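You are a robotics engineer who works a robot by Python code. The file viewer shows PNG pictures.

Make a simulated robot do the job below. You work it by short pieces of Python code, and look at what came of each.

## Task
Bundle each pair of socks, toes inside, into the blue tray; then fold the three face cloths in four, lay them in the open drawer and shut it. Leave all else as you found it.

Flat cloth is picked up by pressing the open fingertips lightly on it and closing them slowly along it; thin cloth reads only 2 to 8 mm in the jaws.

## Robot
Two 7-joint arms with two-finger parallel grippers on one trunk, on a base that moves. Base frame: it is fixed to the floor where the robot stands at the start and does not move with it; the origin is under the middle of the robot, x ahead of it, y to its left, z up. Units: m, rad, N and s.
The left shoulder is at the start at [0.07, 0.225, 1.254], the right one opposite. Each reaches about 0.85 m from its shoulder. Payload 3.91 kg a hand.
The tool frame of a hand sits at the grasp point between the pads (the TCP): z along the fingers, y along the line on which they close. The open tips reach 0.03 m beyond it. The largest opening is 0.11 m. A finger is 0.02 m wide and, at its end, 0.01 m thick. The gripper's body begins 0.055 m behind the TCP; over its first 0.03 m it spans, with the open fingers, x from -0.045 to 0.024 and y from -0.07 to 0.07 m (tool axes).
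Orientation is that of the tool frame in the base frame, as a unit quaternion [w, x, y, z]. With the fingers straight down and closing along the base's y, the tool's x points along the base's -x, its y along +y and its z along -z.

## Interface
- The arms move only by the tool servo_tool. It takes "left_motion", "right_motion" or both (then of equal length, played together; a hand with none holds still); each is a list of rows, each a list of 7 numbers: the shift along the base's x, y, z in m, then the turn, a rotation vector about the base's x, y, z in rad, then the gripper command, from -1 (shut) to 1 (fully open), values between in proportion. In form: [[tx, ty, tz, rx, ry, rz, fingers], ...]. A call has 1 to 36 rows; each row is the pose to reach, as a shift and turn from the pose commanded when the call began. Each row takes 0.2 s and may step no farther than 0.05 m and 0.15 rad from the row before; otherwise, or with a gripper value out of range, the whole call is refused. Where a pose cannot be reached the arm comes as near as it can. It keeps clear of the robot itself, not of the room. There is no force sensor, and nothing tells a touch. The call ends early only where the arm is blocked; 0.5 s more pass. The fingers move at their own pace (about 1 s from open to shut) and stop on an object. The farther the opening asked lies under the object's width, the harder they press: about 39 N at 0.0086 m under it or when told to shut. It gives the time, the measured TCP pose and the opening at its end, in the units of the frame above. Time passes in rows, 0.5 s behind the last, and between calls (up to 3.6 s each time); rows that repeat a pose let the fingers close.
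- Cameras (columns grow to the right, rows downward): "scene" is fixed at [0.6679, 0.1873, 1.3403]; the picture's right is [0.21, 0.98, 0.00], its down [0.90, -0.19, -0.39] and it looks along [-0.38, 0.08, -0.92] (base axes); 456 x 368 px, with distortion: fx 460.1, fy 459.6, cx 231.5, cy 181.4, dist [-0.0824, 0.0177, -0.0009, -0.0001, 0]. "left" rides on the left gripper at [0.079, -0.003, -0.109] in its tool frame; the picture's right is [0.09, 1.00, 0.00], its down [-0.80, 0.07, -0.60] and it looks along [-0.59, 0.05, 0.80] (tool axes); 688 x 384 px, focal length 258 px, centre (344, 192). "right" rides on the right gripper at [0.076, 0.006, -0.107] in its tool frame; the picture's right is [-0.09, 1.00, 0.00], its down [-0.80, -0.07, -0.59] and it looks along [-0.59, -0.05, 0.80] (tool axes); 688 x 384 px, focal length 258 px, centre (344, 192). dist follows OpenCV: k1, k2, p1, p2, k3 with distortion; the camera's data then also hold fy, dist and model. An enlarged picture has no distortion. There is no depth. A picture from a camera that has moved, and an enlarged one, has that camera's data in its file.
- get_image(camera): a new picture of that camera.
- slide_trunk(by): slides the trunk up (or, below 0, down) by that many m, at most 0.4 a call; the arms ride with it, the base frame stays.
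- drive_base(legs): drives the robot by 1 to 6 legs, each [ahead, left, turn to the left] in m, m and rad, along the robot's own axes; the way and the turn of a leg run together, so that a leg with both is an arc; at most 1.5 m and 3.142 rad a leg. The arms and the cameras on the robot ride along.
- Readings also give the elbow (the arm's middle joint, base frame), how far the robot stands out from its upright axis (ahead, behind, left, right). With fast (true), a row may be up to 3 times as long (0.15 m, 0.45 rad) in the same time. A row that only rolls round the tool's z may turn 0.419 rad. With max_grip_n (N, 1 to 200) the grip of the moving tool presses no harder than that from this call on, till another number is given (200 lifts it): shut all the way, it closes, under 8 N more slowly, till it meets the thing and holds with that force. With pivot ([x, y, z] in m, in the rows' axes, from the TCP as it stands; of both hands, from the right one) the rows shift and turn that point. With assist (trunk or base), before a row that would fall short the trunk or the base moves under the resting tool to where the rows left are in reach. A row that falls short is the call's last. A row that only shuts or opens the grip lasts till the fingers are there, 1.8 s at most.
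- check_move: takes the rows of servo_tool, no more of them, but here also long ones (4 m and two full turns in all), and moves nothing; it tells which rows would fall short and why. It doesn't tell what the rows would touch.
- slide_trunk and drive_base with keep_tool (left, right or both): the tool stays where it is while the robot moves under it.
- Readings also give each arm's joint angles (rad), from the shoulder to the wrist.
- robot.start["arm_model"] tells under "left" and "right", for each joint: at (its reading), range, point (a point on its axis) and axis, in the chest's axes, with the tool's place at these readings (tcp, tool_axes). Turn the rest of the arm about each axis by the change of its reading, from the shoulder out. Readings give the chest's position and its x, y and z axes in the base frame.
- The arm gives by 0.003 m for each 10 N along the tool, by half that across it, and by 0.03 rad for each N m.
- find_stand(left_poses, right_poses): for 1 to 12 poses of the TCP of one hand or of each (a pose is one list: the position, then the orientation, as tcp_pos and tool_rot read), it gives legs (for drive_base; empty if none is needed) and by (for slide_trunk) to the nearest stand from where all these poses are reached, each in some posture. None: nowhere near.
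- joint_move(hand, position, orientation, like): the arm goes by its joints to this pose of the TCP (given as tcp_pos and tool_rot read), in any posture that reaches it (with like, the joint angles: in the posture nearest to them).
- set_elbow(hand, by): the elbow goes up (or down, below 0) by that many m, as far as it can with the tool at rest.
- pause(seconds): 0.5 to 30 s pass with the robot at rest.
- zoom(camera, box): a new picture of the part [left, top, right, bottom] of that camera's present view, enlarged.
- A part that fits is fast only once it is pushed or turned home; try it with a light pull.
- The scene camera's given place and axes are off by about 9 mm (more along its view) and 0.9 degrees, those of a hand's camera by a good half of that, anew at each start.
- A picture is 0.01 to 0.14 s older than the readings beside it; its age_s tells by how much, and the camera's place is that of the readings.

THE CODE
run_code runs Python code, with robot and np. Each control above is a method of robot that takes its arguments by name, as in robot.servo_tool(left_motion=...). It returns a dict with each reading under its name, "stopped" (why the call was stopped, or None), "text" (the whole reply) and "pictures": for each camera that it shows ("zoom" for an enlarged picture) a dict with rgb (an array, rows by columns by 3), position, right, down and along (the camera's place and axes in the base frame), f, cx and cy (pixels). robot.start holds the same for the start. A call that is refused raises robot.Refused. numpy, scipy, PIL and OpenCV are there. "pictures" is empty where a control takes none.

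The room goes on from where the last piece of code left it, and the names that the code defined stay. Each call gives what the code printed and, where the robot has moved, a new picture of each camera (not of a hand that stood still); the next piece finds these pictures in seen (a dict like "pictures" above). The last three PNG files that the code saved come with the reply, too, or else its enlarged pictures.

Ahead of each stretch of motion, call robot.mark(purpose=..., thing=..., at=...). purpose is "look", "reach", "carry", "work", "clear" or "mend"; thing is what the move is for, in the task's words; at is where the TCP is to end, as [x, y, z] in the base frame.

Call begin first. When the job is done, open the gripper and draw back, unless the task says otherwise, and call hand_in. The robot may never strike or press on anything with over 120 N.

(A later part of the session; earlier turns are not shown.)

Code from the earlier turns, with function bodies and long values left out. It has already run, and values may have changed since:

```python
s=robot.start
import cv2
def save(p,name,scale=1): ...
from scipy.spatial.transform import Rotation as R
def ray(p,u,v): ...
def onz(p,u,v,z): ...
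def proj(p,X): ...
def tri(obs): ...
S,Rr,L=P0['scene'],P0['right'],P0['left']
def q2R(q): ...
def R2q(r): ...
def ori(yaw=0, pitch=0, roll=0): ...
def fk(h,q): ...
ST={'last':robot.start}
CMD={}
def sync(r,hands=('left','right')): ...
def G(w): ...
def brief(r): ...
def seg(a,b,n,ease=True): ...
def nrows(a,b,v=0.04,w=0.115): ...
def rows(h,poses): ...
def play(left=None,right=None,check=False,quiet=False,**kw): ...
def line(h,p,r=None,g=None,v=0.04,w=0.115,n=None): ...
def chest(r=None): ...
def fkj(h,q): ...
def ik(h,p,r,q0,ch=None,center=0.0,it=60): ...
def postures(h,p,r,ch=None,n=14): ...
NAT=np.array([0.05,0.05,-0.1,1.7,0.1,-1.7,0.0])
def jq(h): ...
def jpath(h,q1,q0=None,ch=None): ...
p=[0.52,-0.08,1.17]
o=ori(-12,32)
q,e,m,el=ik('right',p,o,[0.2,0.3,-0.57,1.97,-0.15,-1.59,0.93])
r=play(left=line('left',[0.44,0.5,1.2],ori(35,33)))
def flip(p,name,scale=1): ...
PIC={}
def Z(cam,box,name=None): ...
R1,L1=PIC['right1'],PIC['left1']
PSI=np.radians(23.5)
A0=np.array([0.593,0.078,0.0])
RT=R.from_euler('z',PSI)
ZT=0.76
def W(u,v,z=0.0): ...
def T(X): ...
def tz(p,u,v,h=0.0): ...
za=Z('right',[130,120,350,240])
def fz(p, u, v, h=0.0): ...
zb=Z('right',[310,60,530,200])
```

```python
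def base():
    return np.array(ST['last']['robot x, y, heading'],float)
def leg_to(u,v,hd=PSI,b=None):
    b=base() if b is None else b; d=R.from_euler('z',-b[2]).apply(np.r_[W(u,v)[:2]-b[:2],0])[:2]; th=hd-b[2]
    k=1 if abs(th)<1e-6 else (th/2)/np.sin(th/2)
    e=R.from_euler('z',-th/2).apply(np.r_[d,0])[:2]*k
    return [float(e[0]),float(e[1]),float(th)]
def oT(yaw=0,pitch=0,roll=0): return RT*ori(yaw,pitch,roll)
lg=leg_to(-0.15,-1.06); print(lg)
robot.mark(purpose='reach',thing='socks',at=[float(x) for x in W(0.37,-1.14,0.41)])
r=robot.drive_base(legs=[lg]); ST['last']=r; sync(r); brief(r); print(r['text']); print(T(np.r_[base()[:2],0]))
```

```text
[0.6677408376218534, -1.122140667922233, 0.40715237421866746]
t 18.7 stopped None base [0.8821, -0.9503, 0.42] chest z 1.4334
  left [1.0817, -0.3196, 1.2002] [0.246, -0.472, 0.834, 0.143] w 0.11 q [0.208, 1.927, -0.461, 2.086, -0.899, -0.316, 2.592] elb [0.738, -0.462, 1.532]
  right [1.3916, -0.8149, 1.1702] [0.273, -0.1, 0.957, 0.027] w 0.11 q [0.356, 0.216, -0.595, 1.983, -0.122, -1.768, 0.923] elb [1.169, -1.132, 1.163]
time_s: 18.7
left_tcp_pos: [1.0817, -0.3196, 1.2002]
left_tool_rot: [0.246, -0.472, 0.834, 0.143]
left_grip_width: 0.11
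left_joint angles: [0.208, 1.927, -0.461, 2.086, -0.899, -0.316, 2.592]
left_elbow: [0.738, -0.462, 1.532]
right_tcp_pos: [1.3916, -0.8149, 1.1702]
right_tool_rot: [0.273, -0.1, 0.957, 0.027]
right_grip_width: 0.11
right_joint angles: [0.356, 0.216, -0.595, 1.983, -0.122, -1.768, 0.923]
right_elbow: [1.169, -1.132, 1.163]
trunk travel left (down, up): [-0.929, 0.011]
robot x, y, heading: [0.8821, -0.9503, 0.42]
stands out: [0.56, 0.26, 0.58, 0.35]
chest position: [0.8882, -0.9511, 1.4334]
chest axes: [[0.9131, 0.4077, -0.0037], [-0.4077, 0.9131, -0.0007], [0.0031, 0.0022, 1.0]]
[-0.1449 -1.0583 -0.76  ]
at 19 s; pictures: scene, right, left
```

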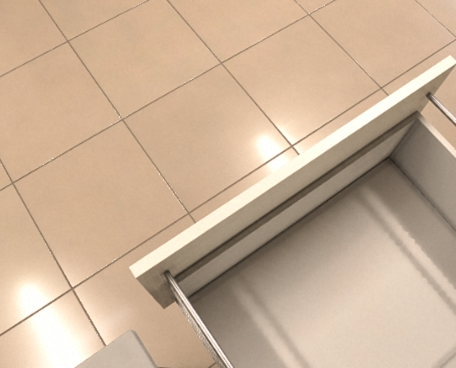

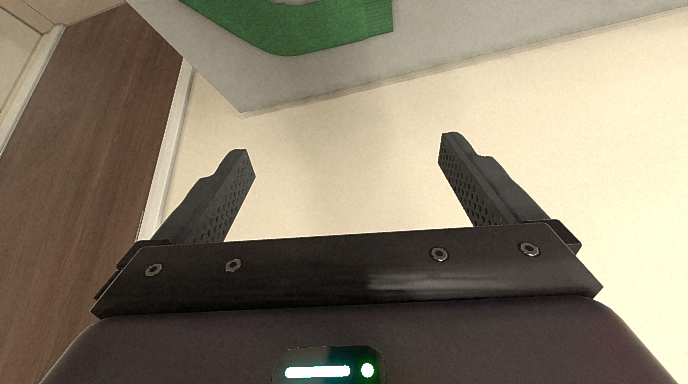

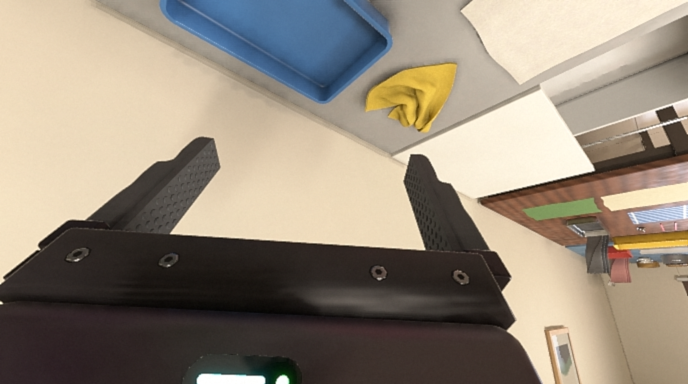

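```python
PIC['left2']=seen['left'];PIC['right2']=seen['right']
for h,v in (('left',-0.88),('right',-1.27)):
  for u,z,pt in [(0.13,0.2,0),(0.16,0.25,0),(0.2,0.25,0),(0.2,0.25,-5),(0.16,0.25,5),(0.25,0.3,0)]:
    q,e,m,el=ik(h,W(u,v,z),oT(0,pt),NAT,center=0.3); print(h,(u,z,pt),q.round(2),round(e,4),round(m,2),np.round(jpath(h,q)[:2],2))
c,C=chest()
for cz in (1.15,1.2,1.25,1.3):
  ch=(np.r_[c[:2],cz],C)
  for u,z,pt in [(0.08,0.03,0),(0.08,0.13,0),(0.3,0.03,0),(0.3,0.15,0),(0.6,0.03,20),(0.6,0.03,30)]:
    q,e,m,el=ik('left',W(u,-0.85,z),oT(0,pt),NAT,ch,center=0.3); print(cz,(u,z,pt),q.round(2),round(e,4),round(m,2))
```

```text
left (0.13, 0.2, 0) [-0.55  0.18 -0.28  2.15  0.34 -1.57 -0.02] 0.0 0.37 [0.12 0.  ]
left (0.16, 0.25, 0) [-0.42  0.22 -0.31  2.21  0.37 -1.75 -0.01] 0.0 0.25 [0.12 0.  ]
left (0.2, 0.25, 0) [-0.29  0.17 -0.28  2.11  0.34 -1.79 -0.02] 0.0 0.21 [0.12 0.  ]
left (0.2, 0.25, -5) [-0.24  0.15 -0.27  2.06  0.32 -1.89 -0.03] 0.0 0.12 [0.12 0.  ]
left (0.16, 0.25, 5) [-0.48  0.24 -0.32  2.25  0.38 -1.64  0.  ] 0.0 0.26 [0.12 0.  ]
left (0.25, 0.3, 0) [-0.08  0.14 -0.26  2.06  0.3  -1.96 -0.01] 0.0 0.04 [0.12 0.  ]
right (0.13, 0.2, 0) [-0.6   0.11 -0.17  2.16  0.38 -1.55 -0.16] 0.0 0.35 [0.03 0.  ]
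right (0.16, 0.25, 0) [-0.47  0.19 -0.21  2.23  0.42 -1.75 -0.14] 0.0 0.26 [0.02 0.  ]
right (0.2, 0.25, 0) [-0.33  0.15 -0.18  2.13  0.37 -1.79 -0.13] 0.0 0.22 [0.02 0.  ]
right (0.2, 0.25, -5) [-0.27  0.14 -0.17  2.08  0.34 -1.89 -0.11] 0.0 0.12 [0.02 0.  ]
right (0.16, 0.25, 5) [-0.53  0.19 -0.21  2.27  0.45 -1.63 -0.15] 0.0 0.25 [0.02 0.  ]
right (0.25, 0.3, 0) [-0.11  0.14 -0.17  2.08  0.31 -1.96 -0.09] 0.0 0.04 [0.01 0.  ]
1.15 (0.08, 0.03, 0) [-0.14  0.94 -0.96  2.51  1.47 -1.92 -0.26] 0.0028 0.0
1.15 (0.08, 0.13, 0) [-0.47  0.37 -0.26  2.51  0.48 -2.01 -0.04] 0.0847 0.0
1.15 (0.3, 0.03, 0) [ 0.08  0.1  -0.16  1.92  0.27 -2.   -0.11] 0.0 0.01
1.15 (0.3, 0.15, 0) [ 0.    0.04 -0.08  2.16  0.1  -2.01 -0.01] 0.0808 0.0
1.15 (0.6, 0.03, 20) [ 0.92  0.02 -0.07  0.66 -0.17 -1.23  0.2 ] 0.0 0.42
1.15 (0.6, 0.03, 30) [ 0.77  0.06 -0.12  0.89 -0.2  -1.12  0.27] 0.0 0.46
1.2 (0.08, 0.03, 0) [-0.74  0.34 -0.29  2.43  0.62 -1.65 -0.19] 0.0 0.08
1.2 (0.08, 0.13, 0) [-0.11  0.92 -0.89  2.51  1.37 -2.01 -0.22] 0.0414 0.0
1.2 (0.3, 0.03, 0) [ 0.03  0.08 -0.15  1.83  0.28 -1.85 -0.14] 0.0 0.15
1.2 (0.3, 0.15, 0) [ 0.03  0.04 -0.09  2.07  0.1  -2.01 -0.01] 0.0455 0.0
1.2 (0.6, 0.03, 20) [ 0.97  0.01 -0.09  0.44 -0.12 -1.05  0.16] 0.0 0.4
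1.2 (0.6, 0.03, 30) [ 0.78  0.06 -0.16  0.73 -0.18 -0.97  0.28] 0.0 0.46
1.25 (0.08, 0.03, 0) [-0.76  0.16 -0.21  2.29  0.48 -1.5  -0.23] 0.0 0.23
1.25 (0.08, 0.13, 0) [-0.14  0.94 -0.96  2.51  1.47 -1.92 -0.26] 0.0028 0.0
1.25 (0.3, 0.03, 0) [-0.01  0.03 -0.11  1.72  0.24 -1.71 -0.13] 0.0 0.3
1.25 (0.3, 0.15, 0) [ 0.06  0.06 -0.11  1.97  0.15 -2.01 -0.04] 0.0103 0.0
1.25 (0.6, 0.03, 20) [ 1.12 -0.03 -0.02  0.03  0.   -0.8   0.03] 0.0111 0.0
1.25 (0.6, 0.03, 30) [ 0.85  0.03 -0.17  0.47 -0.12 -0.78  0.22] 0.0 0.43
1.3 (0.08, 0.03, 0) [-0.76  0.06 -0.08  2.14  0.09 -1.37 -0.  ] 0.0 0.37
1.3 (0.08, 0.13, 0) [-0.74  0.34 -0.29  2.43  0.62 -1.65 -0.19] 0.0 0.08
1.3 (0.3, 0.03, 0) [-0.01  0.   -0.06  1.59  0.1  -1.57 -0.04] 0.0 0.4
1.3 (0.3, 0.15, 0) [ 0.04  0.09 -0.15  1.87  0.28 -1.91 -0.13] 0.0 0.1
1.3 (0.6, 0.03, 20) [ 1.05 -0.03 -0.03  0.03  0.   -0.73  0.03] 0.0328 0.0
1.3 (0.6, 0.03, 30) [ 1.01 -0.03 -0.04  0.03  0.   -0.52  0.04] 0.0144 0.0
at 19 s; pictures: none, as the robot has not moved
```

```python
def fl(x): return [float(a) for a in x]
def mark(p,t,at): robot.mark(purpose=p,thing=t,at=fl(at))
def jmove(h,p,o,q0=NAT):
    q,e,m,el=ik(h,p,o,q0,center=0.3)
    r=robot.joint_move(hand=h,position=fl(p),orientation=R2q(o),like=fl(q)); ST['last']=r; CMD[h]=[np.array(p,float),o,CMD[h][2]]; return r
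def state():
    r=ST['last']
    print('t',r['time_s'],'chest z',r['chest position'][2],'base',T(np.r_[base()[:2],0])[:2],round(np.degrees(base()[2]-PSI),2))
    for h in ('left','right'):
        print(' ',h,'T',T(r[h+'_tcp_pos']),'err',(T(r[h+'_tcp_pos'])-T(CMD[h][0])),'w',r[h+'_grip_width'],'q',np.round(r[h+'_joint angles'],2))
brief=lambda r: state()
def snap(tag=None):
    out={c_:robot.get_image(camera=c_)['pictures'][c_] for c_ in ('left','right')}
    if tag:
        for c_ in out: PIC[c_+tag]=out[c_]
    return out
def selfmask(p,h):
    H,Wd=p['rgb'].shape[:2]; m=np.ones((H,Wd),bool)
    return m
def ortho(p,u0,u1,v0,v1,h=0.0,res=0.001,grid=0.05):
    us=np.arange(u1,u0,-res); vs=np.arange(v1,v0,-res); U,V=np.meshgrid(us,vs,indexing='ij')
    X=RT.apply(np.c_[U.ravel(),V.ravel(),np.zeros(U.size)])+A0+[0,0,ZT+h]; d=X-p['position']; zz=d@p['along']
    mx=(p['cx']+p['f']*(d@p['right'])/zz); my=(p['cy']+p.get('fy',p['f'])*(d@p['down'])/zz); mx[zz<=0.01]=-10
    im=cv2.remap(p['rgb'],mx.reshape(U.shape).astype('f4'),my.reshape(U.shape).astype('f4'),cv2.INTER_CUBIC)
    if grid:
        ov=im.copy()
        for a in np.arange(np.ceil(u0/grid)*grid,u1,grid):
            y=int(round((u1-a)/res)); cv2.line(ov,(0,y),(im.shape[1],y),(255,0,0),1)
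        for a in np.arange(np.ceil(v0/grid)*grid,v1,grid):
            x=int(round((v1-a)/res)); cv2.line(ov,(x,0),(x,im.shape[0]),(255,0,0),1)
        im=cv2.addWeighted(im,0.75,ov,0.25,0)
        for a in np.arange(np.ceil(u0/grid)*grid,u1,grid): cv2.putText(im,'%.2f'%a,(2,int(round((u1-a)/res))-2),0,0.38,(0,0,255),1)
        for a in np.arange(np.ceil(v0/grid)*grid,v1,grid): cv2.putText(im,'%.2f'%a,(int(round((v1-a)/res))-20,11),0,0.36,(0,0,255),1)
    return im
mark('reach','socks',W(0.16,-0.88,0.25))
jmove('left',W(0.16,-0.88,0.25),oT(0,3))
mark('reach','socks',W(0.16,-1.27,0.25))
play(right=line('right',W(0.16,-1.27,0.25),oT(0,3)))
s=snap('3')
save(ortho(s['left'],0.0,0.6,-1.55,-0.55),'a.png');save(ortho(s['right'],0.0,0.6,-1.6,-0.6),'b.png')
```

```text
Traceback (most recent call last):
  File "code14", line 36, in <module>
    jmove('left',W(0.16,-0.88,0.25),oT(0,3))
    ~~~~~^^^^^^^^^^^^^^^^^^^^^^^^^^^^^^^^^^^
  File "code14", line 5, in jmove
    r=robot.joint_move(hand=h,position=fl(p),orientation=R2q(o),like=fl(q)); ST['last']=r; CMD[h]=[np.array(p,float),o,CMD[h][2]]; return r
Refused: it found no way there; nothing moved
at 19 s; pictures: scene
```

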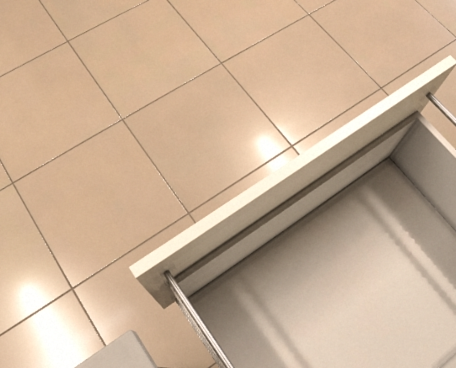

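```python
mark('reach','socks',W(0.16,-1.27,0.25))
play(right=line('right',W(0.16,-1.27,0.25),oT(0,3)))
q=ik('left',W(0.16,-0.88,0.25),oT(0,3),NAT,center=0.3)[0]
X=jpath('left',q)[2]; print(T(X)); print(np.linalg.norm(X-np.linspace(X[0],X[-1],21),axis=1).max())
s=snap('3');save(ortho(s['right'],0.0,0.6,-1.6,-0.6),'b.png')
```

```text
t 21.4 chest z 1.4333 base [-0.1451 -1.0581] 0.56
  left T [ 0.2892 -0.5588  0.44  ] err [-0.0004  0.0007 -0.0002] w 0.11 q [ 0.2   1.92 -0.44  2.08 -0.91 -0.32  2.59]
  right T [ 0.1593 -1.2696  0.2506] err [-0.0007  0.0004  0.0006] w 0.11 q [-0.52 -0.13  0.11  2.26 -0.48 -1.68  0.32]
[[ 0.2866 -0.5604  0.4416]
 [ 0.3014 -0.5861  0.421 ]
 [ 0.3135 -0.6119  0.403 ]
 [ 0.3231 -0.6372  0.3875]
 [ 0.3303 -0.6614  0.3744]
 [ 0.3352 -0.684   0.3633]
 [ 0.338  -0.7046  0.3538]
 [ 0.3386 -0.723   0.3456]
 [ 0.3371 -0.7392  0.3381]
 [ 0.3336 -0.7532  0.3309]
 [ 0.3278 -0.7653  0.3237]
 [ 0.3199 -0.7759  0.3162]
 [ 0.3098 -0.7853  0.3083]
 [ 0.2974 -0.7942  0.2998]
 [ 0.2829 -0.8029  0.2911]
 [ 0.2661 -0.8122  0.2821]
 [ 0.2475 -0.8224  0.2734]
 [ 0.2272 -0.8341  0.2653]
 [ 0.2055 -0.8474  0.2584]
 [ 0.1829 -0.8627  0.2531]
 [ 0.16   -0.88    0.25  ]]
0.11743076023709426
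at 21 s; pictures: scene, right, b.png
```

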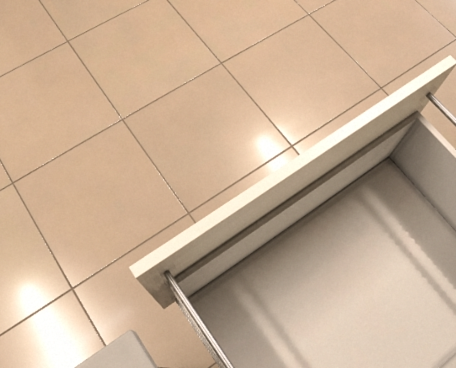

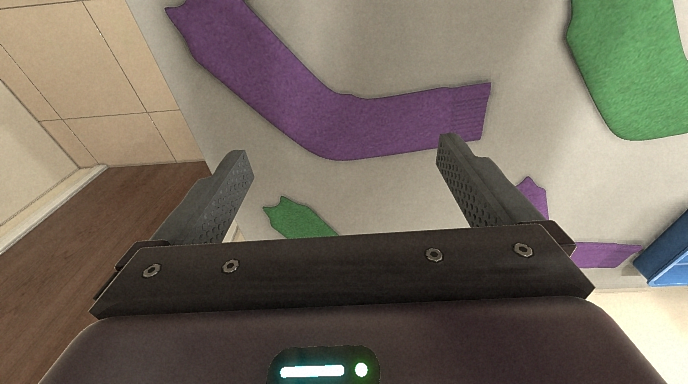

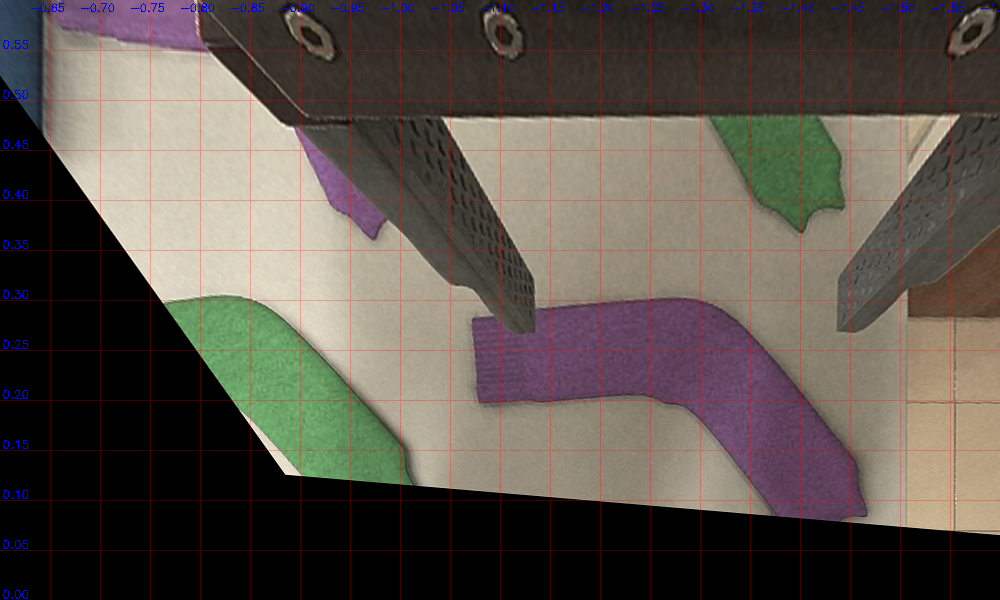

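```python
mark('reach','socks',W(0.16,-0.85,0.25))
ok=False
for (p,o) in [(W(0.16,-0.85,0.25),oT(0,3)),(W(0.2,-0.82,0.23),oT(0,0)),(W(0.2,-0.78,0.23),oT(-10,3))]:
    for q0 in (NAT,np.array([-0.4,0.5,-0.5,2.1,0.0,-1.6,0.3]),np.array([-0.4,0.0,0.1,2.1,-0.5,-1.6,0.5])):
        q=ik('left',p,o,q0)[0]
        try:
            r=robot.joint_move(hand='left',position=fl(p),orientation=R2q(o),like=fl(q)); ST['last']=r; CMD['left']=[p,o,1.0]; ok=True; break
        except robot.Refused as e: print('refused',T(p),q.round(2),e)
    if ok: break
state()
if ok:
    s=snap('3');save(ortho(s['left'],0.0,0.6,-1.35,-0.35),'a.png')
```

```text
refused [ 0.16 -0.85  0.25] [-0.51  0.08 -0.11  2.24  0.12 -1.68  0.  ] it found no way there; nothing moved
refused [ 0.16 -0.85  0.25] [-0.51  0.07 -0.09  2.24  0.08 -1.68  0.03] it found no way there; nothing moved
refused [ 0.16 -0.85  0.25] [-0.48 -0.16  0.13  2.23 -0.56 -1.7   0.36] it found no way there; nothing moved
refused [ 0.2  -0.82  0.23] [-0.34  0.01  0.01  2.06  0.09 -1.73 -0.11] it found no way there; nothing moved
refused [ 0.2  -0.82  0.23] [-0.34 -0.    0.03  2.06  0.04 -1.73 -0.08] it found no way there; nothing moved
refused [ 0.2  -0.82  0.23] [-0.29 -0.17  0.24  2.05 -0.56 -1.75  0.27] it found no way there; nothing moved
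t 26.6 chest z 1.4331 base [-0.1451 -1.0581] 0.56
  left T [ 0.2006 -0.7799  0.2304] err [0.0006 0.0001 0.0004] w 0.11 q [-0.34 -0.1   0.21  2.08 -0.04 -1.68 -0.38]
  right T [ 0.1593 -1.2704  0.2506] err [-0.0007 -0.0004  0.0006] w 0.11 q [-0.52 -0.13  0.11  2.26 -0.48 -1.68  0.32]
at 27 s; pictures: scene, left, a.png
```

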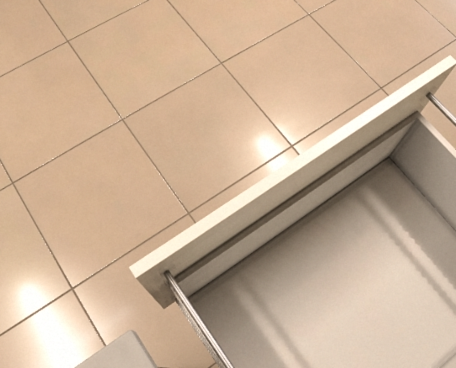

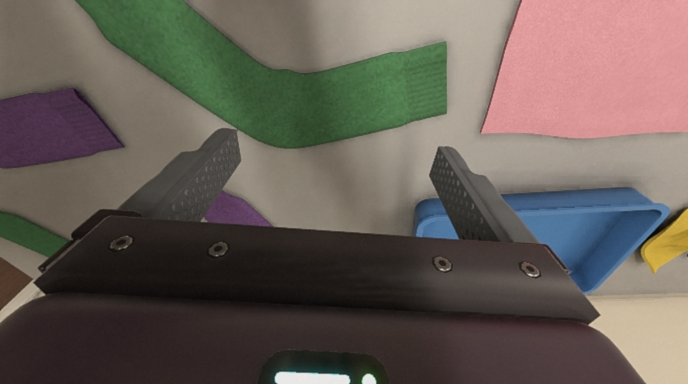

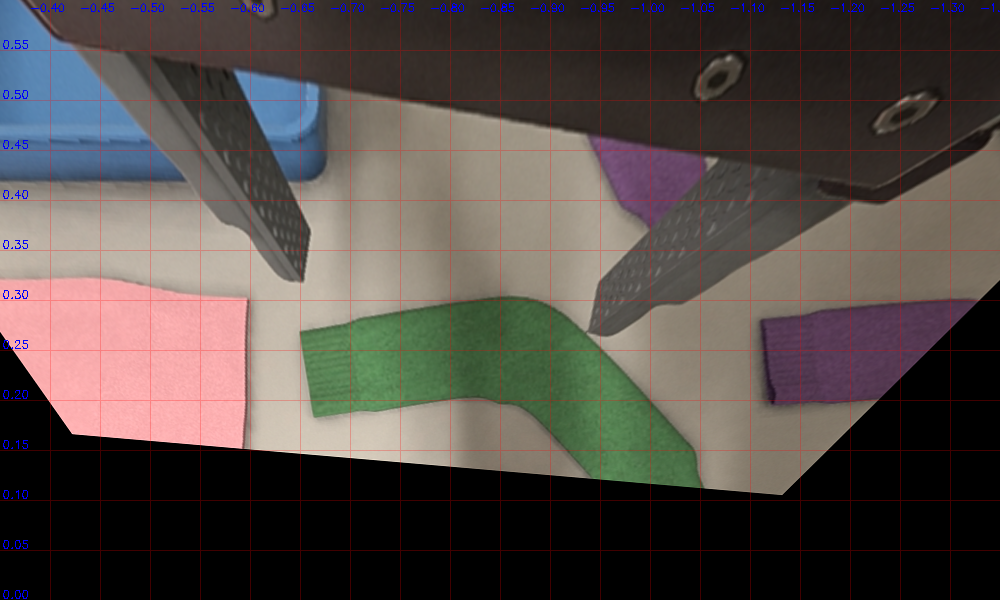

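```python
zl=Z('left',[40,70,160,170]); zr=Z('right',[420,60,540,160]); save(zl,'a.png');save(zr,'b.png')
print({k:v for k,v in zl.items() if k!='rgb'},zl['rgb'].shape)
L3,R3=PIC['left3'],PIC['right3']
print(T(tri([(L3,123,147),(R3,482,140)])[0]),tri([(L3,123,147),(R3,482,140)])[1])
print(T(tri([(L3,74,88),(R3,490,82)])[0]))
print(T(tri([(L3,481,133),(R1,305,154)])[0]),tri([(L3,481,133),(R1,305,154)])[1])
print(T(tri([(PIC['left2'],457,64),(R1,310+(687-297)*220/688,60+(zb['rgb'].shape[0]-251)*220/688)])[0]))
print(zb['rgb'].shape,zb['cx'],zb['cy'],zb['f'])
```

```text
{'position': array([ 1.0111, -0.5818,  1.093 ]), 'right': array([-0.3186,  0.9479, -0.0042]), 'down': array([0.731 , 0.2486, 0.6354]), 'along': array([ 0.6034,  0.1994, -0.7722]), 'f': 990.7, 'cx': 1281.0, 'cy': 468.5, 'age_s': 0.026} (384, 688, 3)
[ 0.2678 -1.084   0.0279] [3.09913323237937e-05, 3.099133232398756e-05]
[ 0.1893 -1.0935  0.0263]
[ 0.2857 -0.6099  0.0223] [0.003985467289177625, 0.003985467289177751]
[ 0.3576 -0.1851  0.0148]
(384, 688, 3) 135.5 362.1 707.7
at 27 s; pictures: a.png, b.png
```

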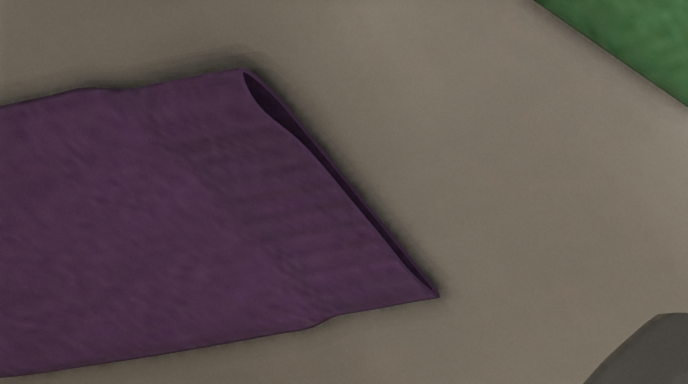

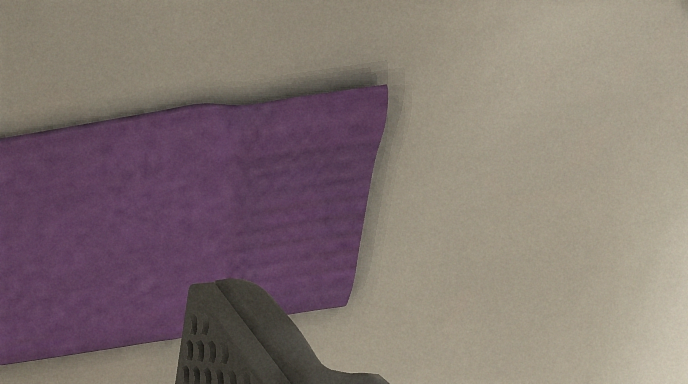

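```python
def camtool(p,r,h):
    o=q2R(r[h+'_tool_rot']).inv(); return o.apply(p['position']-np.array(r[h+'_tcp_pos'])),o.apply(p['right']),o.apply(p['along'])
print(camtool(L,robot.start,'left')); 
r=robot.get_image(camera='left'); print(camtool(r['pictures']['left'],ST['last'],'left'))
ims=[L['rgb'],L1['rgb'],PIC['left2']['rgb'],L3['rgb'],r['pictures']['left']['rgb'],robot.get_image(camera='left')['pictures']['left']['rgb']]
save(np.vstack([np.hstack([i[110:330] for i in ims[k:k+2]]) for k in (0,2,4)]),'a.png')
ims=[Rr['rgb'],R1['rgb'],PIC['right2']['rgb'],R3['rgb']]
save(np.vstack([np.hstack([i[110:330] for i in ims[k:k+2]]) for k in (0,2)]),'b.png')
print([ (k,PIC[k]['f'],PIC[k]['cx'],PIC[k]['cy'],PIC[k]['age_s']) for k in PIC])
```

```text
(array([ 0.0785, -0.0031, -0.1087]), array([0.0858, 0.9963, 0.0022]), array([-0.5942,  0.0494,  0.8027]))
(array([ 0.0751, -0.0057, -0.1065]), array([0.0877, 0.9962, 0.0018]), array([-0.5935,  0.0508,  0.8033]))
[('left1', 258.0, 344.0, 192.0, 0.037), ('right1', 258.0, 344.0, 192.0, 0.036), ('left2', 258.0, 344.0, 192.0, 0.046), ('right2', 258.0, 344.0, 192.0, 0.045), ('left3', 258.0, 344.0, 192.0, 0.026), ('right3', 258.0, 344.0, 192.0, 0.025)]
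at 27 s; pictures: a.png, b.png
```

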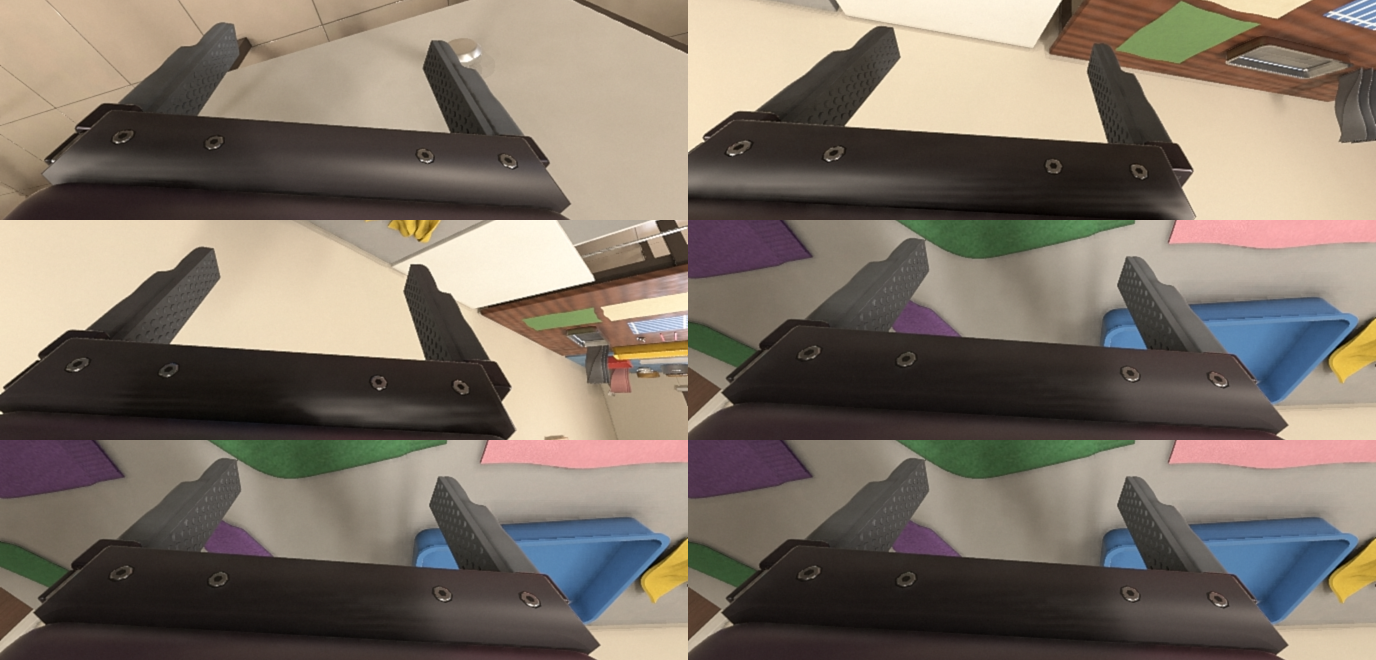

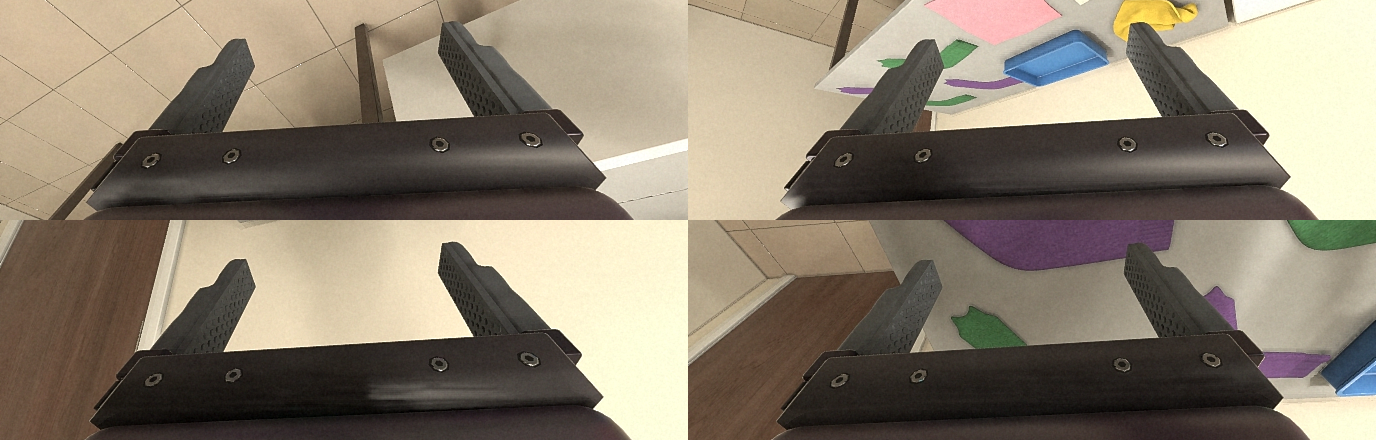

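```python
rd={'L0':(L,[0.2836,0.3842,0.6995],[-0.002,-0.001,1.0,-0.001]),'L1':(L1,[0.4386,0.4988,1.2005],[0.271,-0.288,0.914,0.088]),'L2':(PIC['left2'],[1.0817,-0.3196,1.2002],[0.246,-0.472,0.834,0.143]),'L3':(L3,ST['last']['left_tcp_pos'],ST['last']['left_tool_rot']),
'R0':(Rr,[0.3063,0.0312,0.7925],[-0.001,-0.001,1.0,0.001]),'R1':(R1,[0.5201,-0.0796,1.1704],[0.273,0.101,0.956,-0.03]),'R2':(PIC['right2'],[1.3916,-0.8149,1.1702],[0.273,-0.1,0.957,0.027]),'R3':(R3,ST['last']['right_tcp_pos'],ST['last']['right_tool_rot'])}
for k,(p,t,q) in rd.items():
    o=q2R(q); print(k,o.inv().apply(p['position']-np.array(t)),[proj(p,np.array(t)+o.apply([x,y,0.03])).round(0).tolist() for x,y in [(0.01,-0.055),(-0.01,-0.055),(0.01,0.055),(-0.01,0.055)]],[proj(p,np.array(t)+o.apply([0.024,y,-0.06])).round(0).tolist() for y in (-0.05,0.05)])
a=Z('left',[190,110,270,190]);b=Z('left',[410,130,490,210]);c_=Z('right',[200,130,280,210]);d=Z('right',[420,115,500,195])
save(np.vstack([np.hstack([a['rgb'],b['rgb']]),np.hstack([c_['rgb'],d['rgb']])]),'a.png');print(a['rgb'].shape)
```

```text
L0 [ 0.0785 -0.0031 -0.1087] [[245.0, 138.0], [250.0, 167.0], [431.0, 152.0], [422.0, 180.0]] [[153.0, 234.0], [512.0, 256.0]]
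L1 [ 0.0805  0.0112 -0.1062] [[218.0, 142.0], [224.0, 171.0], [407.0, 156.0], [399.0, 184.0]] [[92.0, 244.0], [464.0, 265.0]]
L2 [ 0.0817  0.008  -0.1083] [[225.0, 142.0], [231.0, 171.0], [411.0, 157.0], [403.0, 184.0]] [[112.0, 242.0], [470.0, 262.0]]
L3 [ 0.0751 -0.0057 -0.1065] [[247.0, 134.0], [252.0, 165.0], [438.0, 150.0], [428.0, 178.0]] [[153.0, 231.0], [531.0, 255.0]]
R0 [ 0.0761  0.0051 -0.1085] [[253.0, 149.0], [263.0, 177.0], [441.0, 134.0], [437.0, 164.0]] [[166.0, 251.0], [532.0, 229.0]]
R1 [ 0.0758  0.0049 -0.1088] [[254.0, 149.0], [263.0, 177.0], [441.0, 134.0], [437.0, 164.0]] [[167.0, 250.0], [533.0, 228.0]]
R2 [ 0.076   0.005  -0.1088] [[253.0, 149.0], [262.0, 177.0], [441.0, 134.0], [436.0, 164.0]] [[166.0, 250.0], [532.0, 228.0]]
R3 [ 0.0774  0.0061 -0.1095] [[253.0, 151.0], [262.0, 179.0], [439.0, 136.0], [434.0, 166.0]] [[167.0, 252.0], [525.0, 231.0]]
(384, 688, 3)
at 27 s; pictures: a.png
```

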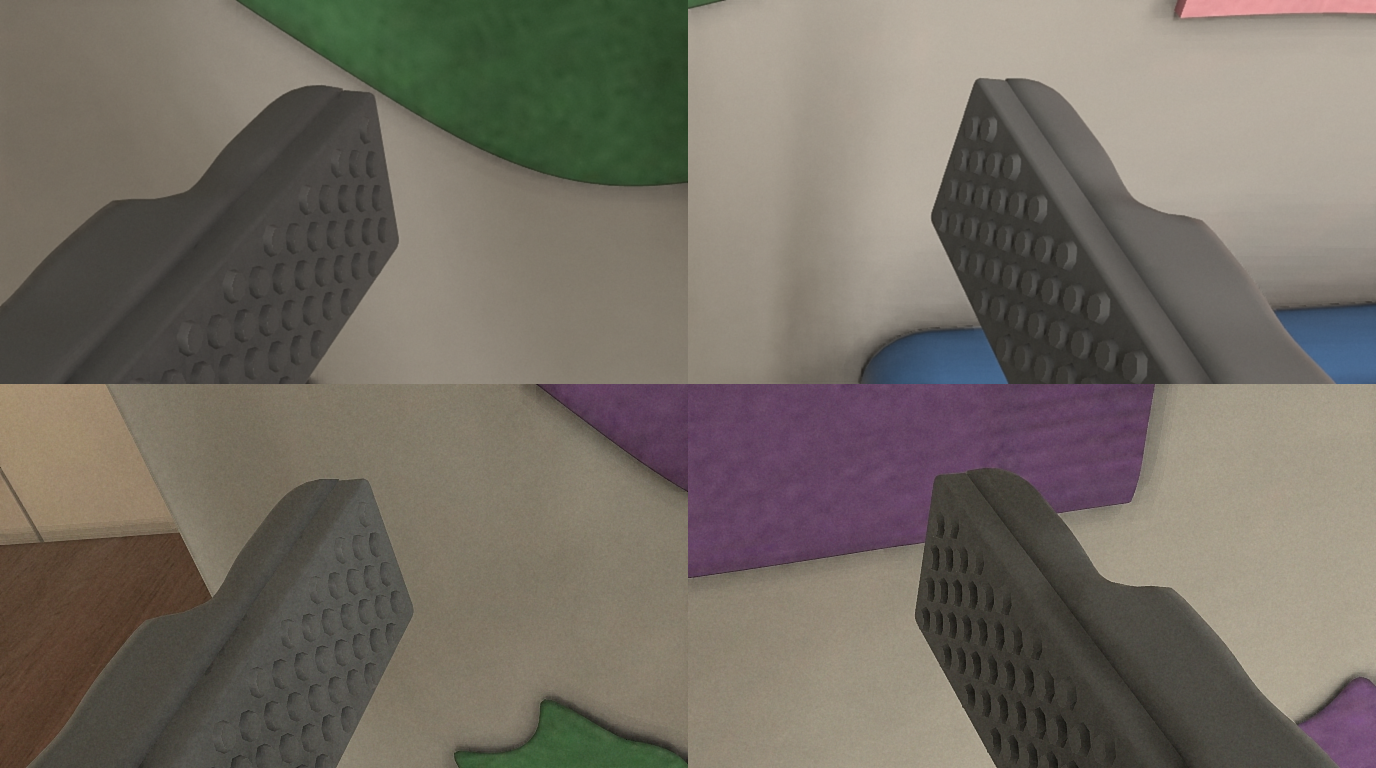

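```python
ZT=0.78
save(ortho(za,0.0,0.72,-1.55,-0.55,h=0.004),'a.png')
save(ortho(PIC['right2'],0.3,0.72,-1.55,-0.85,h=0.004),'b.png')
def chest_at(u,v,z,hd=0.0):
    Rm=(RT*R.from_euler('z',hd,degrees=True)); return (np.r_[W(u,v)[:2],z]+Rm.apply([0.004,0,0]),Rm.as_matrix())
def test(h,u,v,z,o,ch,q0=NAT):
    q,e,m,el=ik(h,W(u,v,z),o,q0,ch,center=0.3); return '%s (%.2f,%.2f,%.2f) q %s e %.3f m %.2f elb %s'%(h,u,v,z,q.round(2),e,m,T(el).round(2))
for bu,bv,cz in [(-0.145,-1.058,1.15),(-0.07,-1.1,1.2),(-0.07,-1.1,1.3),(-0.07,-1.1,1.4)]:
    ch=chest_at(bu,bv,cz); print(bu,bv,cz)
    for a in [('left',0.555,-1.15,0.03,oT(-5,15)),('left',0.555,-1.15,0.1,oT(-5,15)),('right',0.41,-1.38,0.03,oT(-50,0)),('left',0.22,-0.7,0.03,oT(0,0)),('right',0.11,-1.0,0.03,oT(-45,0)),('right',0.11,-1.0,0.13,oT(-45,0))]: print('  ',test(*a,ch))
```

```text
-0.145 -1.058 1.15
   left (0.56,-1.15,0.03) q [ 1.24 -0.4  -0.32  0.13 -0.33 -1.15  0.76] e 0.031 m 0.00 elb [ 0.19 -0.96  0.3 ]
   left (0.56,-1.15,0.10) q [ 1.34 -0.4  -0.31  0.17 -0.47 -1.26  0.87] e 0.016 m 0.00 elb [ 0.2  -0.96  0.33]
   right (0.41,-1.38,0.03) q [ 0.45  0.14  0.07  1.47  0.28 -1.94  0.49] e 0.000 m 0.06 elb [ 0.07 -1.33  0.11]
   left (0.22,-0.70,0.03) q [-0.14  0.01  0.37  2.15  0.13 -2.01 -0.49] e 0.012 m 0.00 elb [-0.1  -0.82  0.07]
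   right (0.11,-1.00,0.03) q [ 0.02  0.1  -1.06  2.1   0.16 -2.01  1.71] e 0.013 m 0.00 elb [-0.06 -1.3   0.07]
   right (0.11,-1.00,0.13) q [ 0.01  0.2  -1.05  2.3   0.21 -2.01  1.71] e 0.087 m 0.00 elb [-0.06 -1.33  0.07]
-0.07 -1.1 1.2
   left (0.56,-1.15,0.03) q [ 0.71 -0.23 -0.49  0.91 -0.27 -1.39  0.72] e 0.000 m 0.18 elb [ 0.2  -0.95  0.21]
   left (0.56,-1.15,0.10) q [ 0.71 -0.27 -0.45  1.07 -0.05 -1.58  0.49] e 0.000 m 0.14 elb [ 0.2  -0.96  0.22]
   right (0.41,-1.38,0.03) q [ 0.15  0.12 -0.01  1.73  0.37 -1.9   0.51] e 0.000 m 0.11 elb [ 0.07 -1.36  0.13]
   left (0.22,-0.70,0.03) q [-0.34  0.02  0.45  2.16  0.52 -1.91 -0.92] e 0.000 m 0.10 elb [-0.08 -0.86  0.13]
   right (0.11,-1.00,0.03) q [ 0.08  0.09 -1.37  1.98  0.31 -1.92  1.87] e 0.000 m 0.09 elb [ 0.03 -1.33  0.12]
   right (0.11,-1.00,0.13) q [-0.04  0.07 -1.22  2.18 -0.04 -2.01  2.05] e 0.046 m 0.00 elb [-0.01 -1.33  0.12]
-0.07 -1.1 1.3
   left (0.56,-1.15,0.03) q [ 0.82 -0.27 -0.6   0.46 -0.26 -1.03  0.79] e 0.000 m 0.13 elb [ 0.22 -0.97  0.34]
   left (0.56,-1.15,0.10) q [ 0.73 -0.21 -0.53  0.81 -0.33 -1.3   0.79] e 0.000 m 0.19 elb [ 0.21 -0.95  0.32]
   right (0.41,-1.38,0.03) q [ 0.12  0.02  0.04  1.49  0.43 -1.62  0.4 ] e 0.000 m 0.39 elb [ 0.06 -1.33  0.22]
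   left (0.22,-0.70,0.03) q [-0.28 -0.18  0.57  1.92  0.27 -1.6  -0.87] e 0.000 m 0.22 elb [-0.06 -0.92  0.23]
   right (0.11,-1.00,0.03) q [ 0.01  0.1  -1.39  1.72  0.53 -1.63  1.64] e 0.000 m 0.37 elb [ 0.01 -1.34  0.22]
   right (0.11,-1.00,0.13) q [ 0.08  0.09 -1.37  1.98  0.31 -1.92  1.87] e 0.000 m 0.09 elb [ 0.03 -1.33  0.22]
-0.07 -1.1 1.4
   left (0.56,-1.15,0.03) q [ 0.86 -0.4  -0.48  0.03 -0.   -0.72  0.5 ] e 0.044 m 0.00 elb [ 0.22 -1.    0.46]
   left (0.56,-1.15,0.10) q [ 0.88 -0.38 -0.44  0.18  0.   -0.88  0.48] e 0.003 m 0.02 elb [ 0.23 -1.    0.46]
   right (0.41,-1.38,0.03) q [ 0.17 -0.01  0.14  1.16  0.13 -1.32  0.61] e 0.000 m 0.39 elb [ 0.07 -1.33  0.33]
   left (0.22,-0.70,0.03) q [-0.28 -0.03  0.63  1.58 -0.53 -1.29 -0.1 ] e 0.000 m 0.37 elb [-0.07 -0.87  0.33]
   right (0.11,-1.00,0.03) q [-0.14 -0.   -1.21  1.39  0.52 -1.31  1.49] e 0.000 m 0.40 elb [-0.03 -1.31  0.32]
   right (0.11,-1.00,0.13) q [ 0.01  0.1  -1.39  1.72  0.53 -1.63  1.64] e 0.000 m 0.37 elb [ 0.01 -1.34  0.32]
at 27 s; pictures: a.png, b.png
```

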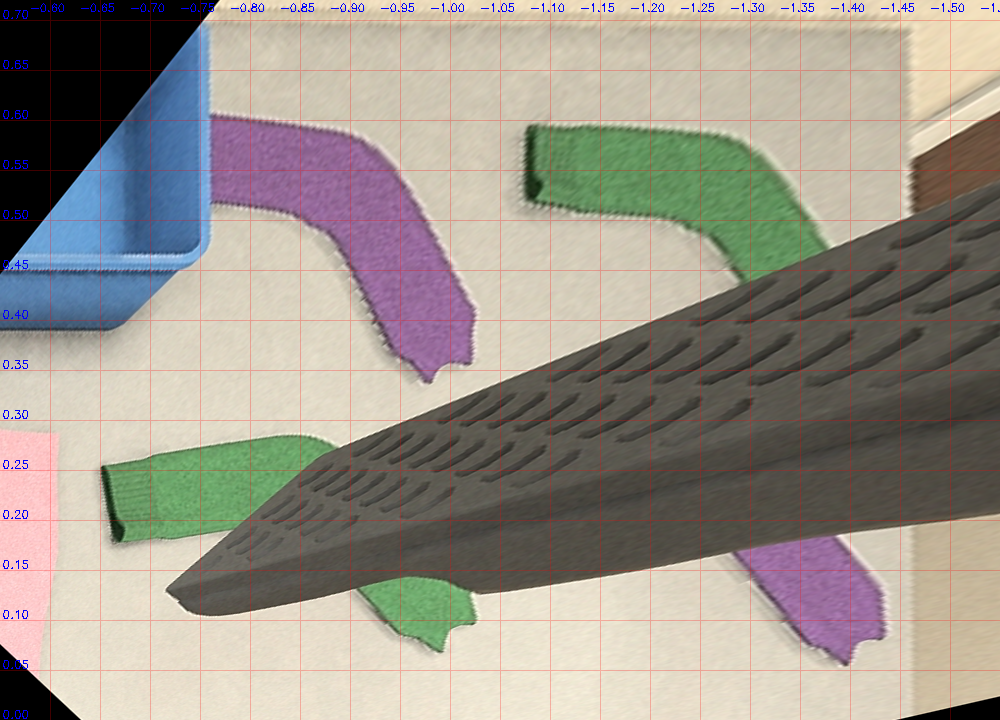

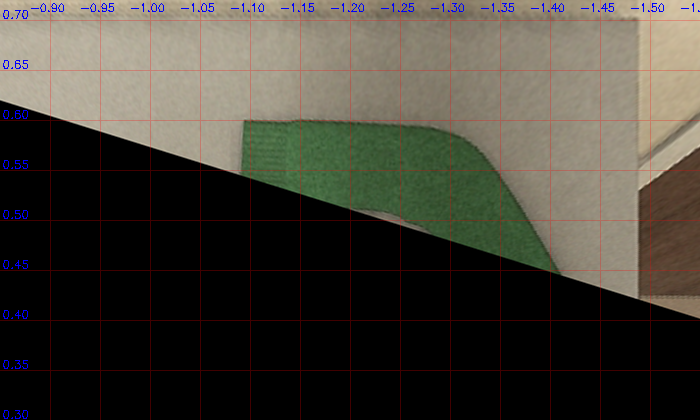

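```python
def drive(u,v,hd=PSI,**kw):
    r=robot.drive_base(legs=[leg_to(u,v,hd)],**kw); ST['last']=r; sync(r)
    if r['stopped']: print(r['text'])
    return r
def trunk(by,**kw):
    r=robot.slide_trunk(by=float(by),**kw); z0=ST['last']['chest position'][2]; ST['last']=r; sync(r)
    if r['stopped']: print(r['text'])
    return r
def both(pl,ol,gl,pr,orr,gr,v=0.04,w=0.115,n=None,**kw):
    bl=[np.array(pl),ol or CMD['left'][1],CMD['left'][2] if gl is None else gl]; br=[np.array(pr),orr or CMD['right'][1],CMD['right'][2] if gr is None else gr]
    n=n or max(nrows(CMD['left'],bl,v,w),nrows(CMD['right'],br,v,w))
    return seg(CMD['left'],bl,n),seg(CMD['right'],br,n)
def both(pl,ol,gl,pr,orr,gr,v=0.04,w=0.115,n=None):
    f=lambda h,p,o,g:[np.array(p,float),CMD[h][1] if o is None else o,CMD[h][2] if g is None else g]
    bl,br=f('left',pl,ol,gl),f('right',pr,orr,gr)
    n=n or max(nrows(CMD['left'],bl,v,w),nrows(CMD['right'],br,v,w))
    return seg(CMD['left'],bl,n),seg(CMD['right'],br,n)
mark('reach','green sock',W(0.52,-1.13,0.25))
drive(-0.07,-1.10)
lp,rp=both(W(0.52,-1.13,0.25),oT(-3,15),G(0.045),W(0.41,-1.38,0.25),oT(-56,0),G(0.045))
play(lp,rp,check=True)
```

```text
left hand would fall short: row 3, 4, 5, 6, 7, 8, 9, 10 (row 3: the arm would meet the robot's body; short by 0.019 m and 0.017 rad; another posture of the arm reaches the last pose; with assist the robot looks for a place from which the rows are in reach)
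right hand would fall short: row 1, 2, 3, 4, 5, 6, 7, 8, 9, 10 (row 1: the arm would meet the robot's body; short by 0.005 m and 0.017 rad; another posture of the arm reaches the last pose; with assist the robot looks for a place from which the rows are in reach)
at 28 s; pictures: scene, right, left
```

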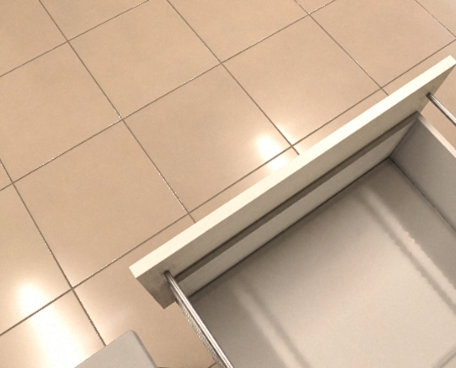

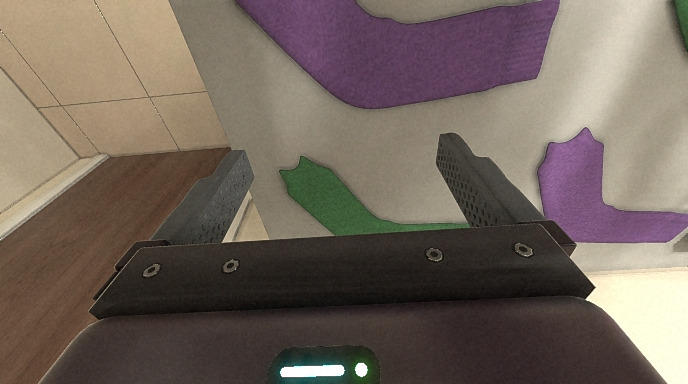

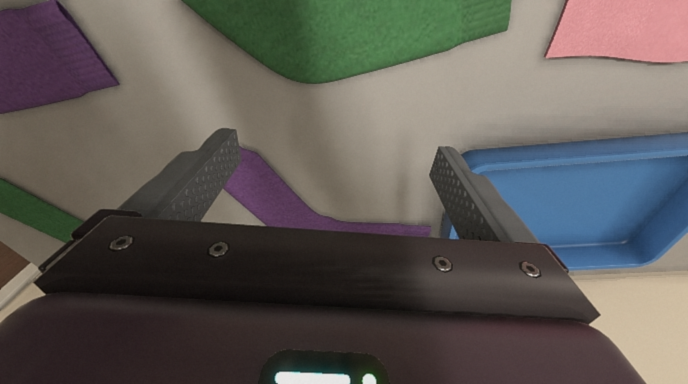

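```python
PIC['left4']=seen['left'];PIC['right4']=seen['right']
state()
for h in ('right','left'):
    r=robot.set_elbow(hand=h,by=0.03); ST['last']=r; print(r['text'].split('\n')[0]); 
state()
play(lp,rp,check=True)
```

```text
t 28.3 chest z 1.4331 base [-0.0683 -1.1048] 0.28
  left T [ 0.2819 -0.8263  0.2098] err [0. 0. 0.] w 0.11 q [-0.35 -0.1   0.21  2.08 -0.04 -1.68 -0.38]
  right T [ 0.2354 -1.3164  0.2302] err [0. 0. 0.] w 0.11 q [-0.52 -0.13  0.11  2.26 -0.48 -1.68  0.32]
time_s: 28.9
time_s: 30.9
t 30.9 chest z 1.4332 base [-0.0686 -1.1047] 0.28
  left T [ 0.2804 -0.8255  0.2101] err [-0.0015  0.0009  0.0003] w 0.11 q [-0.2   0.34 -0.28  1.97  1.37 -1.82 -1.18]
  right T [ 0.2339 -1.3154  0.2308] err [-0.0015  0.0011  0.0006] w 0.11 q [-0.52 -0.13  0.11  2.26 -0.48 -1.68  0.32]
left hand would fall short: row 3, 4, 5, 6, 7, 8, 9, 10 (row 3: the arm would meet the robot's body; short by 0.03 m and 0.017 rad; another posture of the arm reaches the last pose; with assist the robot looks for a place from which the rows are in reach)
right hand would fall short: row 1, 2, 3, 4, 5, 6, 7, 8, 9, 10 (row 1: the arm would meet the robot's body; short by 0.006 m and 0.035 rad; another posture of the arm reaches the last pose; with assist the robot looks for a place from which the rows are in reach)
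at 31 s; pictures: scene
```

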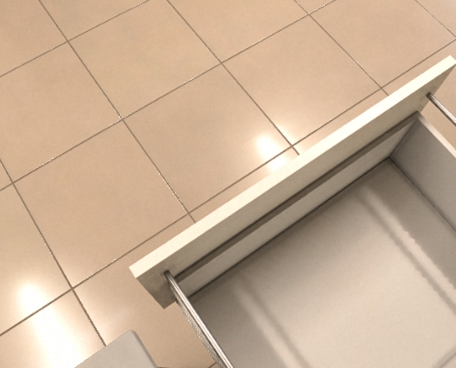

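```python
def chk(h,p,o=None,**k):
    r=robot.check_move(**{h+'_motion':rows(h,line(h,p,o,**k))}); print(h,T(p).round(2),'->',r['text'][:230])
chk('right',W(0.41,-1.38,0.23));chk('right',W(0.41,-1.32,0.23));chk('right',W(0.235,-1.32,0.23),oT(-56,0));chk('right',W(0.41,-1.38,0.15),oT(-56,0));chk('right',W(0.41,-1.38,0.23),oT(-56,0));chk('right',W(0.41,-1.38,0.23),oT(0,0));chk('right',W(0.235,-1.32,0.1));chk('right',W(0.235,-1.22,0.23))
chk('left',W(0.52,-0.83,0.21));chk('left',W(0.52,-1.13,0.21),oT(-3,15));chk('left',W(0.52,-1.13,0.15),oT(-3,15));chk('left',W(0.52,-1.0,0.21),oT(-3,15));chk('left',W(0.28,-1.0,0.21));chk('left',W(0.28,-0.83,0.1))
print(robot.check_move(left_motion=rows('left',lp))['text']);print(robot.check_move(right_motion=rows('right',rp))['text'])
```

```text
right [ 0.41 -1.38  0.23] -> right hand would fall short: row 1, 2, 3, 4, 5 (row 1: the arm would meet the robot's body; short by 0.026 m and 0.0 rad; another posture of the arm reaches the last pose; with assist the robot looks for a place from which the row
right [ 0.41 -1.32  0.23] -> right hand would fall short: row 1, 2, 3, 4, 5 (row 1: the arm would meet the robot's body; short by 0.023 m and 0.0 rad; another posture of the arm reaches the last pose; with assist the robot looks for a place from which the row
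right [ 0.24 -1.32  0.23] -> every row is in reach
right [ 0.41 -1.38  0.15] -> every row is in reach
right [ 0.41 -1.38  0.23] -> every row is in reach
right [ 0.41 -1.38  0.23] -> right hand would fall short: row 1, 2, 3, 4, 5 (row 1: the arm would meet the robot's body; short by 0.026 m and 0.0 rad; another posture of the arm reaches the last pose; with assist the robot looks for a place from which the row
right [ 0.24 -1.32  0.1 ] -> every row is in reach
right [ 0.24 -1.22  0.23] -> every row is in reach
left [ 0.52 -0.83  0.21] -> every row is in reach
left [ 0.52 -1.13  0.21] -> left hand would fall short: row 8 (row 8: the arm would meet the robot's body; short by 0.017 m and 0.017 rad; another posture of the arm reaches the last pose; with assist the robot looks for a place from which the rows are in re
left [ 0.52 -1.13  0.15] -> left hand would fall short: row 9 (row 9: the arm would meet the robot's body; short by 0.023 m and 0.017 rad; another posture of the arm reaches the last pose; with assist the robot looks for a place from which the rows are in re
left [ 0.52 -1.    0.21] -> every row is in reach
left [ 0.28 -1.    0.21] -> left hand would fall short: row 2, 3, 4, 5 (row 2: the arm would meet the robot's body; short by 0.015 m and 0.0 rad; another posture of the arm reaches the last pose; with assist the robot looks for a place from which the rows ar
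left [ 0.28 -0.83  0.1 ] -> every row is in reach
left hand would fall short: row 3, 4, 5, 6, 7, 8, 9, 10 (row 3: the arm would meet the robot's body; short by 0.03 m and 0.017 rad; another posture of the arm reaches the last pose; with assist the robot looks for a place from which the rows are in reach)
right hand would fall short: row 1, 2, 3, 4, 5, 6, 7, 8, 9, 10 (row 1: the arm would meet the robot's body; short by 0.006 m and 0.035 rad; another posture of the arm reaches the last pose; with assist the robot looks for a place from which the rows are in reach)
at 31 s; pictures: scene
```

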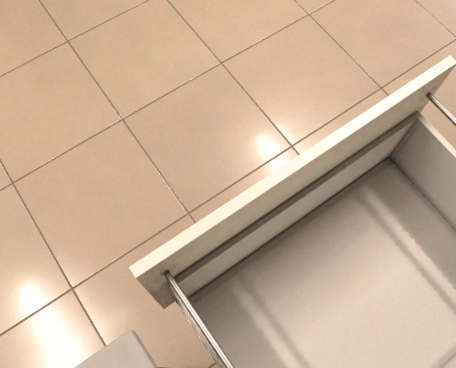

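```python
mark('reach','green sock',W(0.52,-1.13,0.2))
drive(-0.075,-1.10,PSI-np.radians(18)); state()
lp,rp=both(W(0.53,-1.135,0.22),oT(-3,15),G(0.045),W(0.41,-1.38,0.22),oT(-56,0),G(0.045))
play(lp,rp,check=True)
```

```text
t 32.5 chest z 1.4332 base [-0.0753 -1.0988] -18.52
  left T [ 0.3443 -0.944   0.21  ] err [0. 0. 0.] w 0.11 q [-0.2   0.34 -0.28  1.97  1.36 -1.82 -1.18]
  right T [ 0.1454 -1.3942  0.231 ] err [0. 0. 0.] w 0.11 q [-0.52 -0.13  0.11  2.26 -0.48 -1.68  0.32]
every row is in reach
at 32 s; pictures: scene, right, left
```

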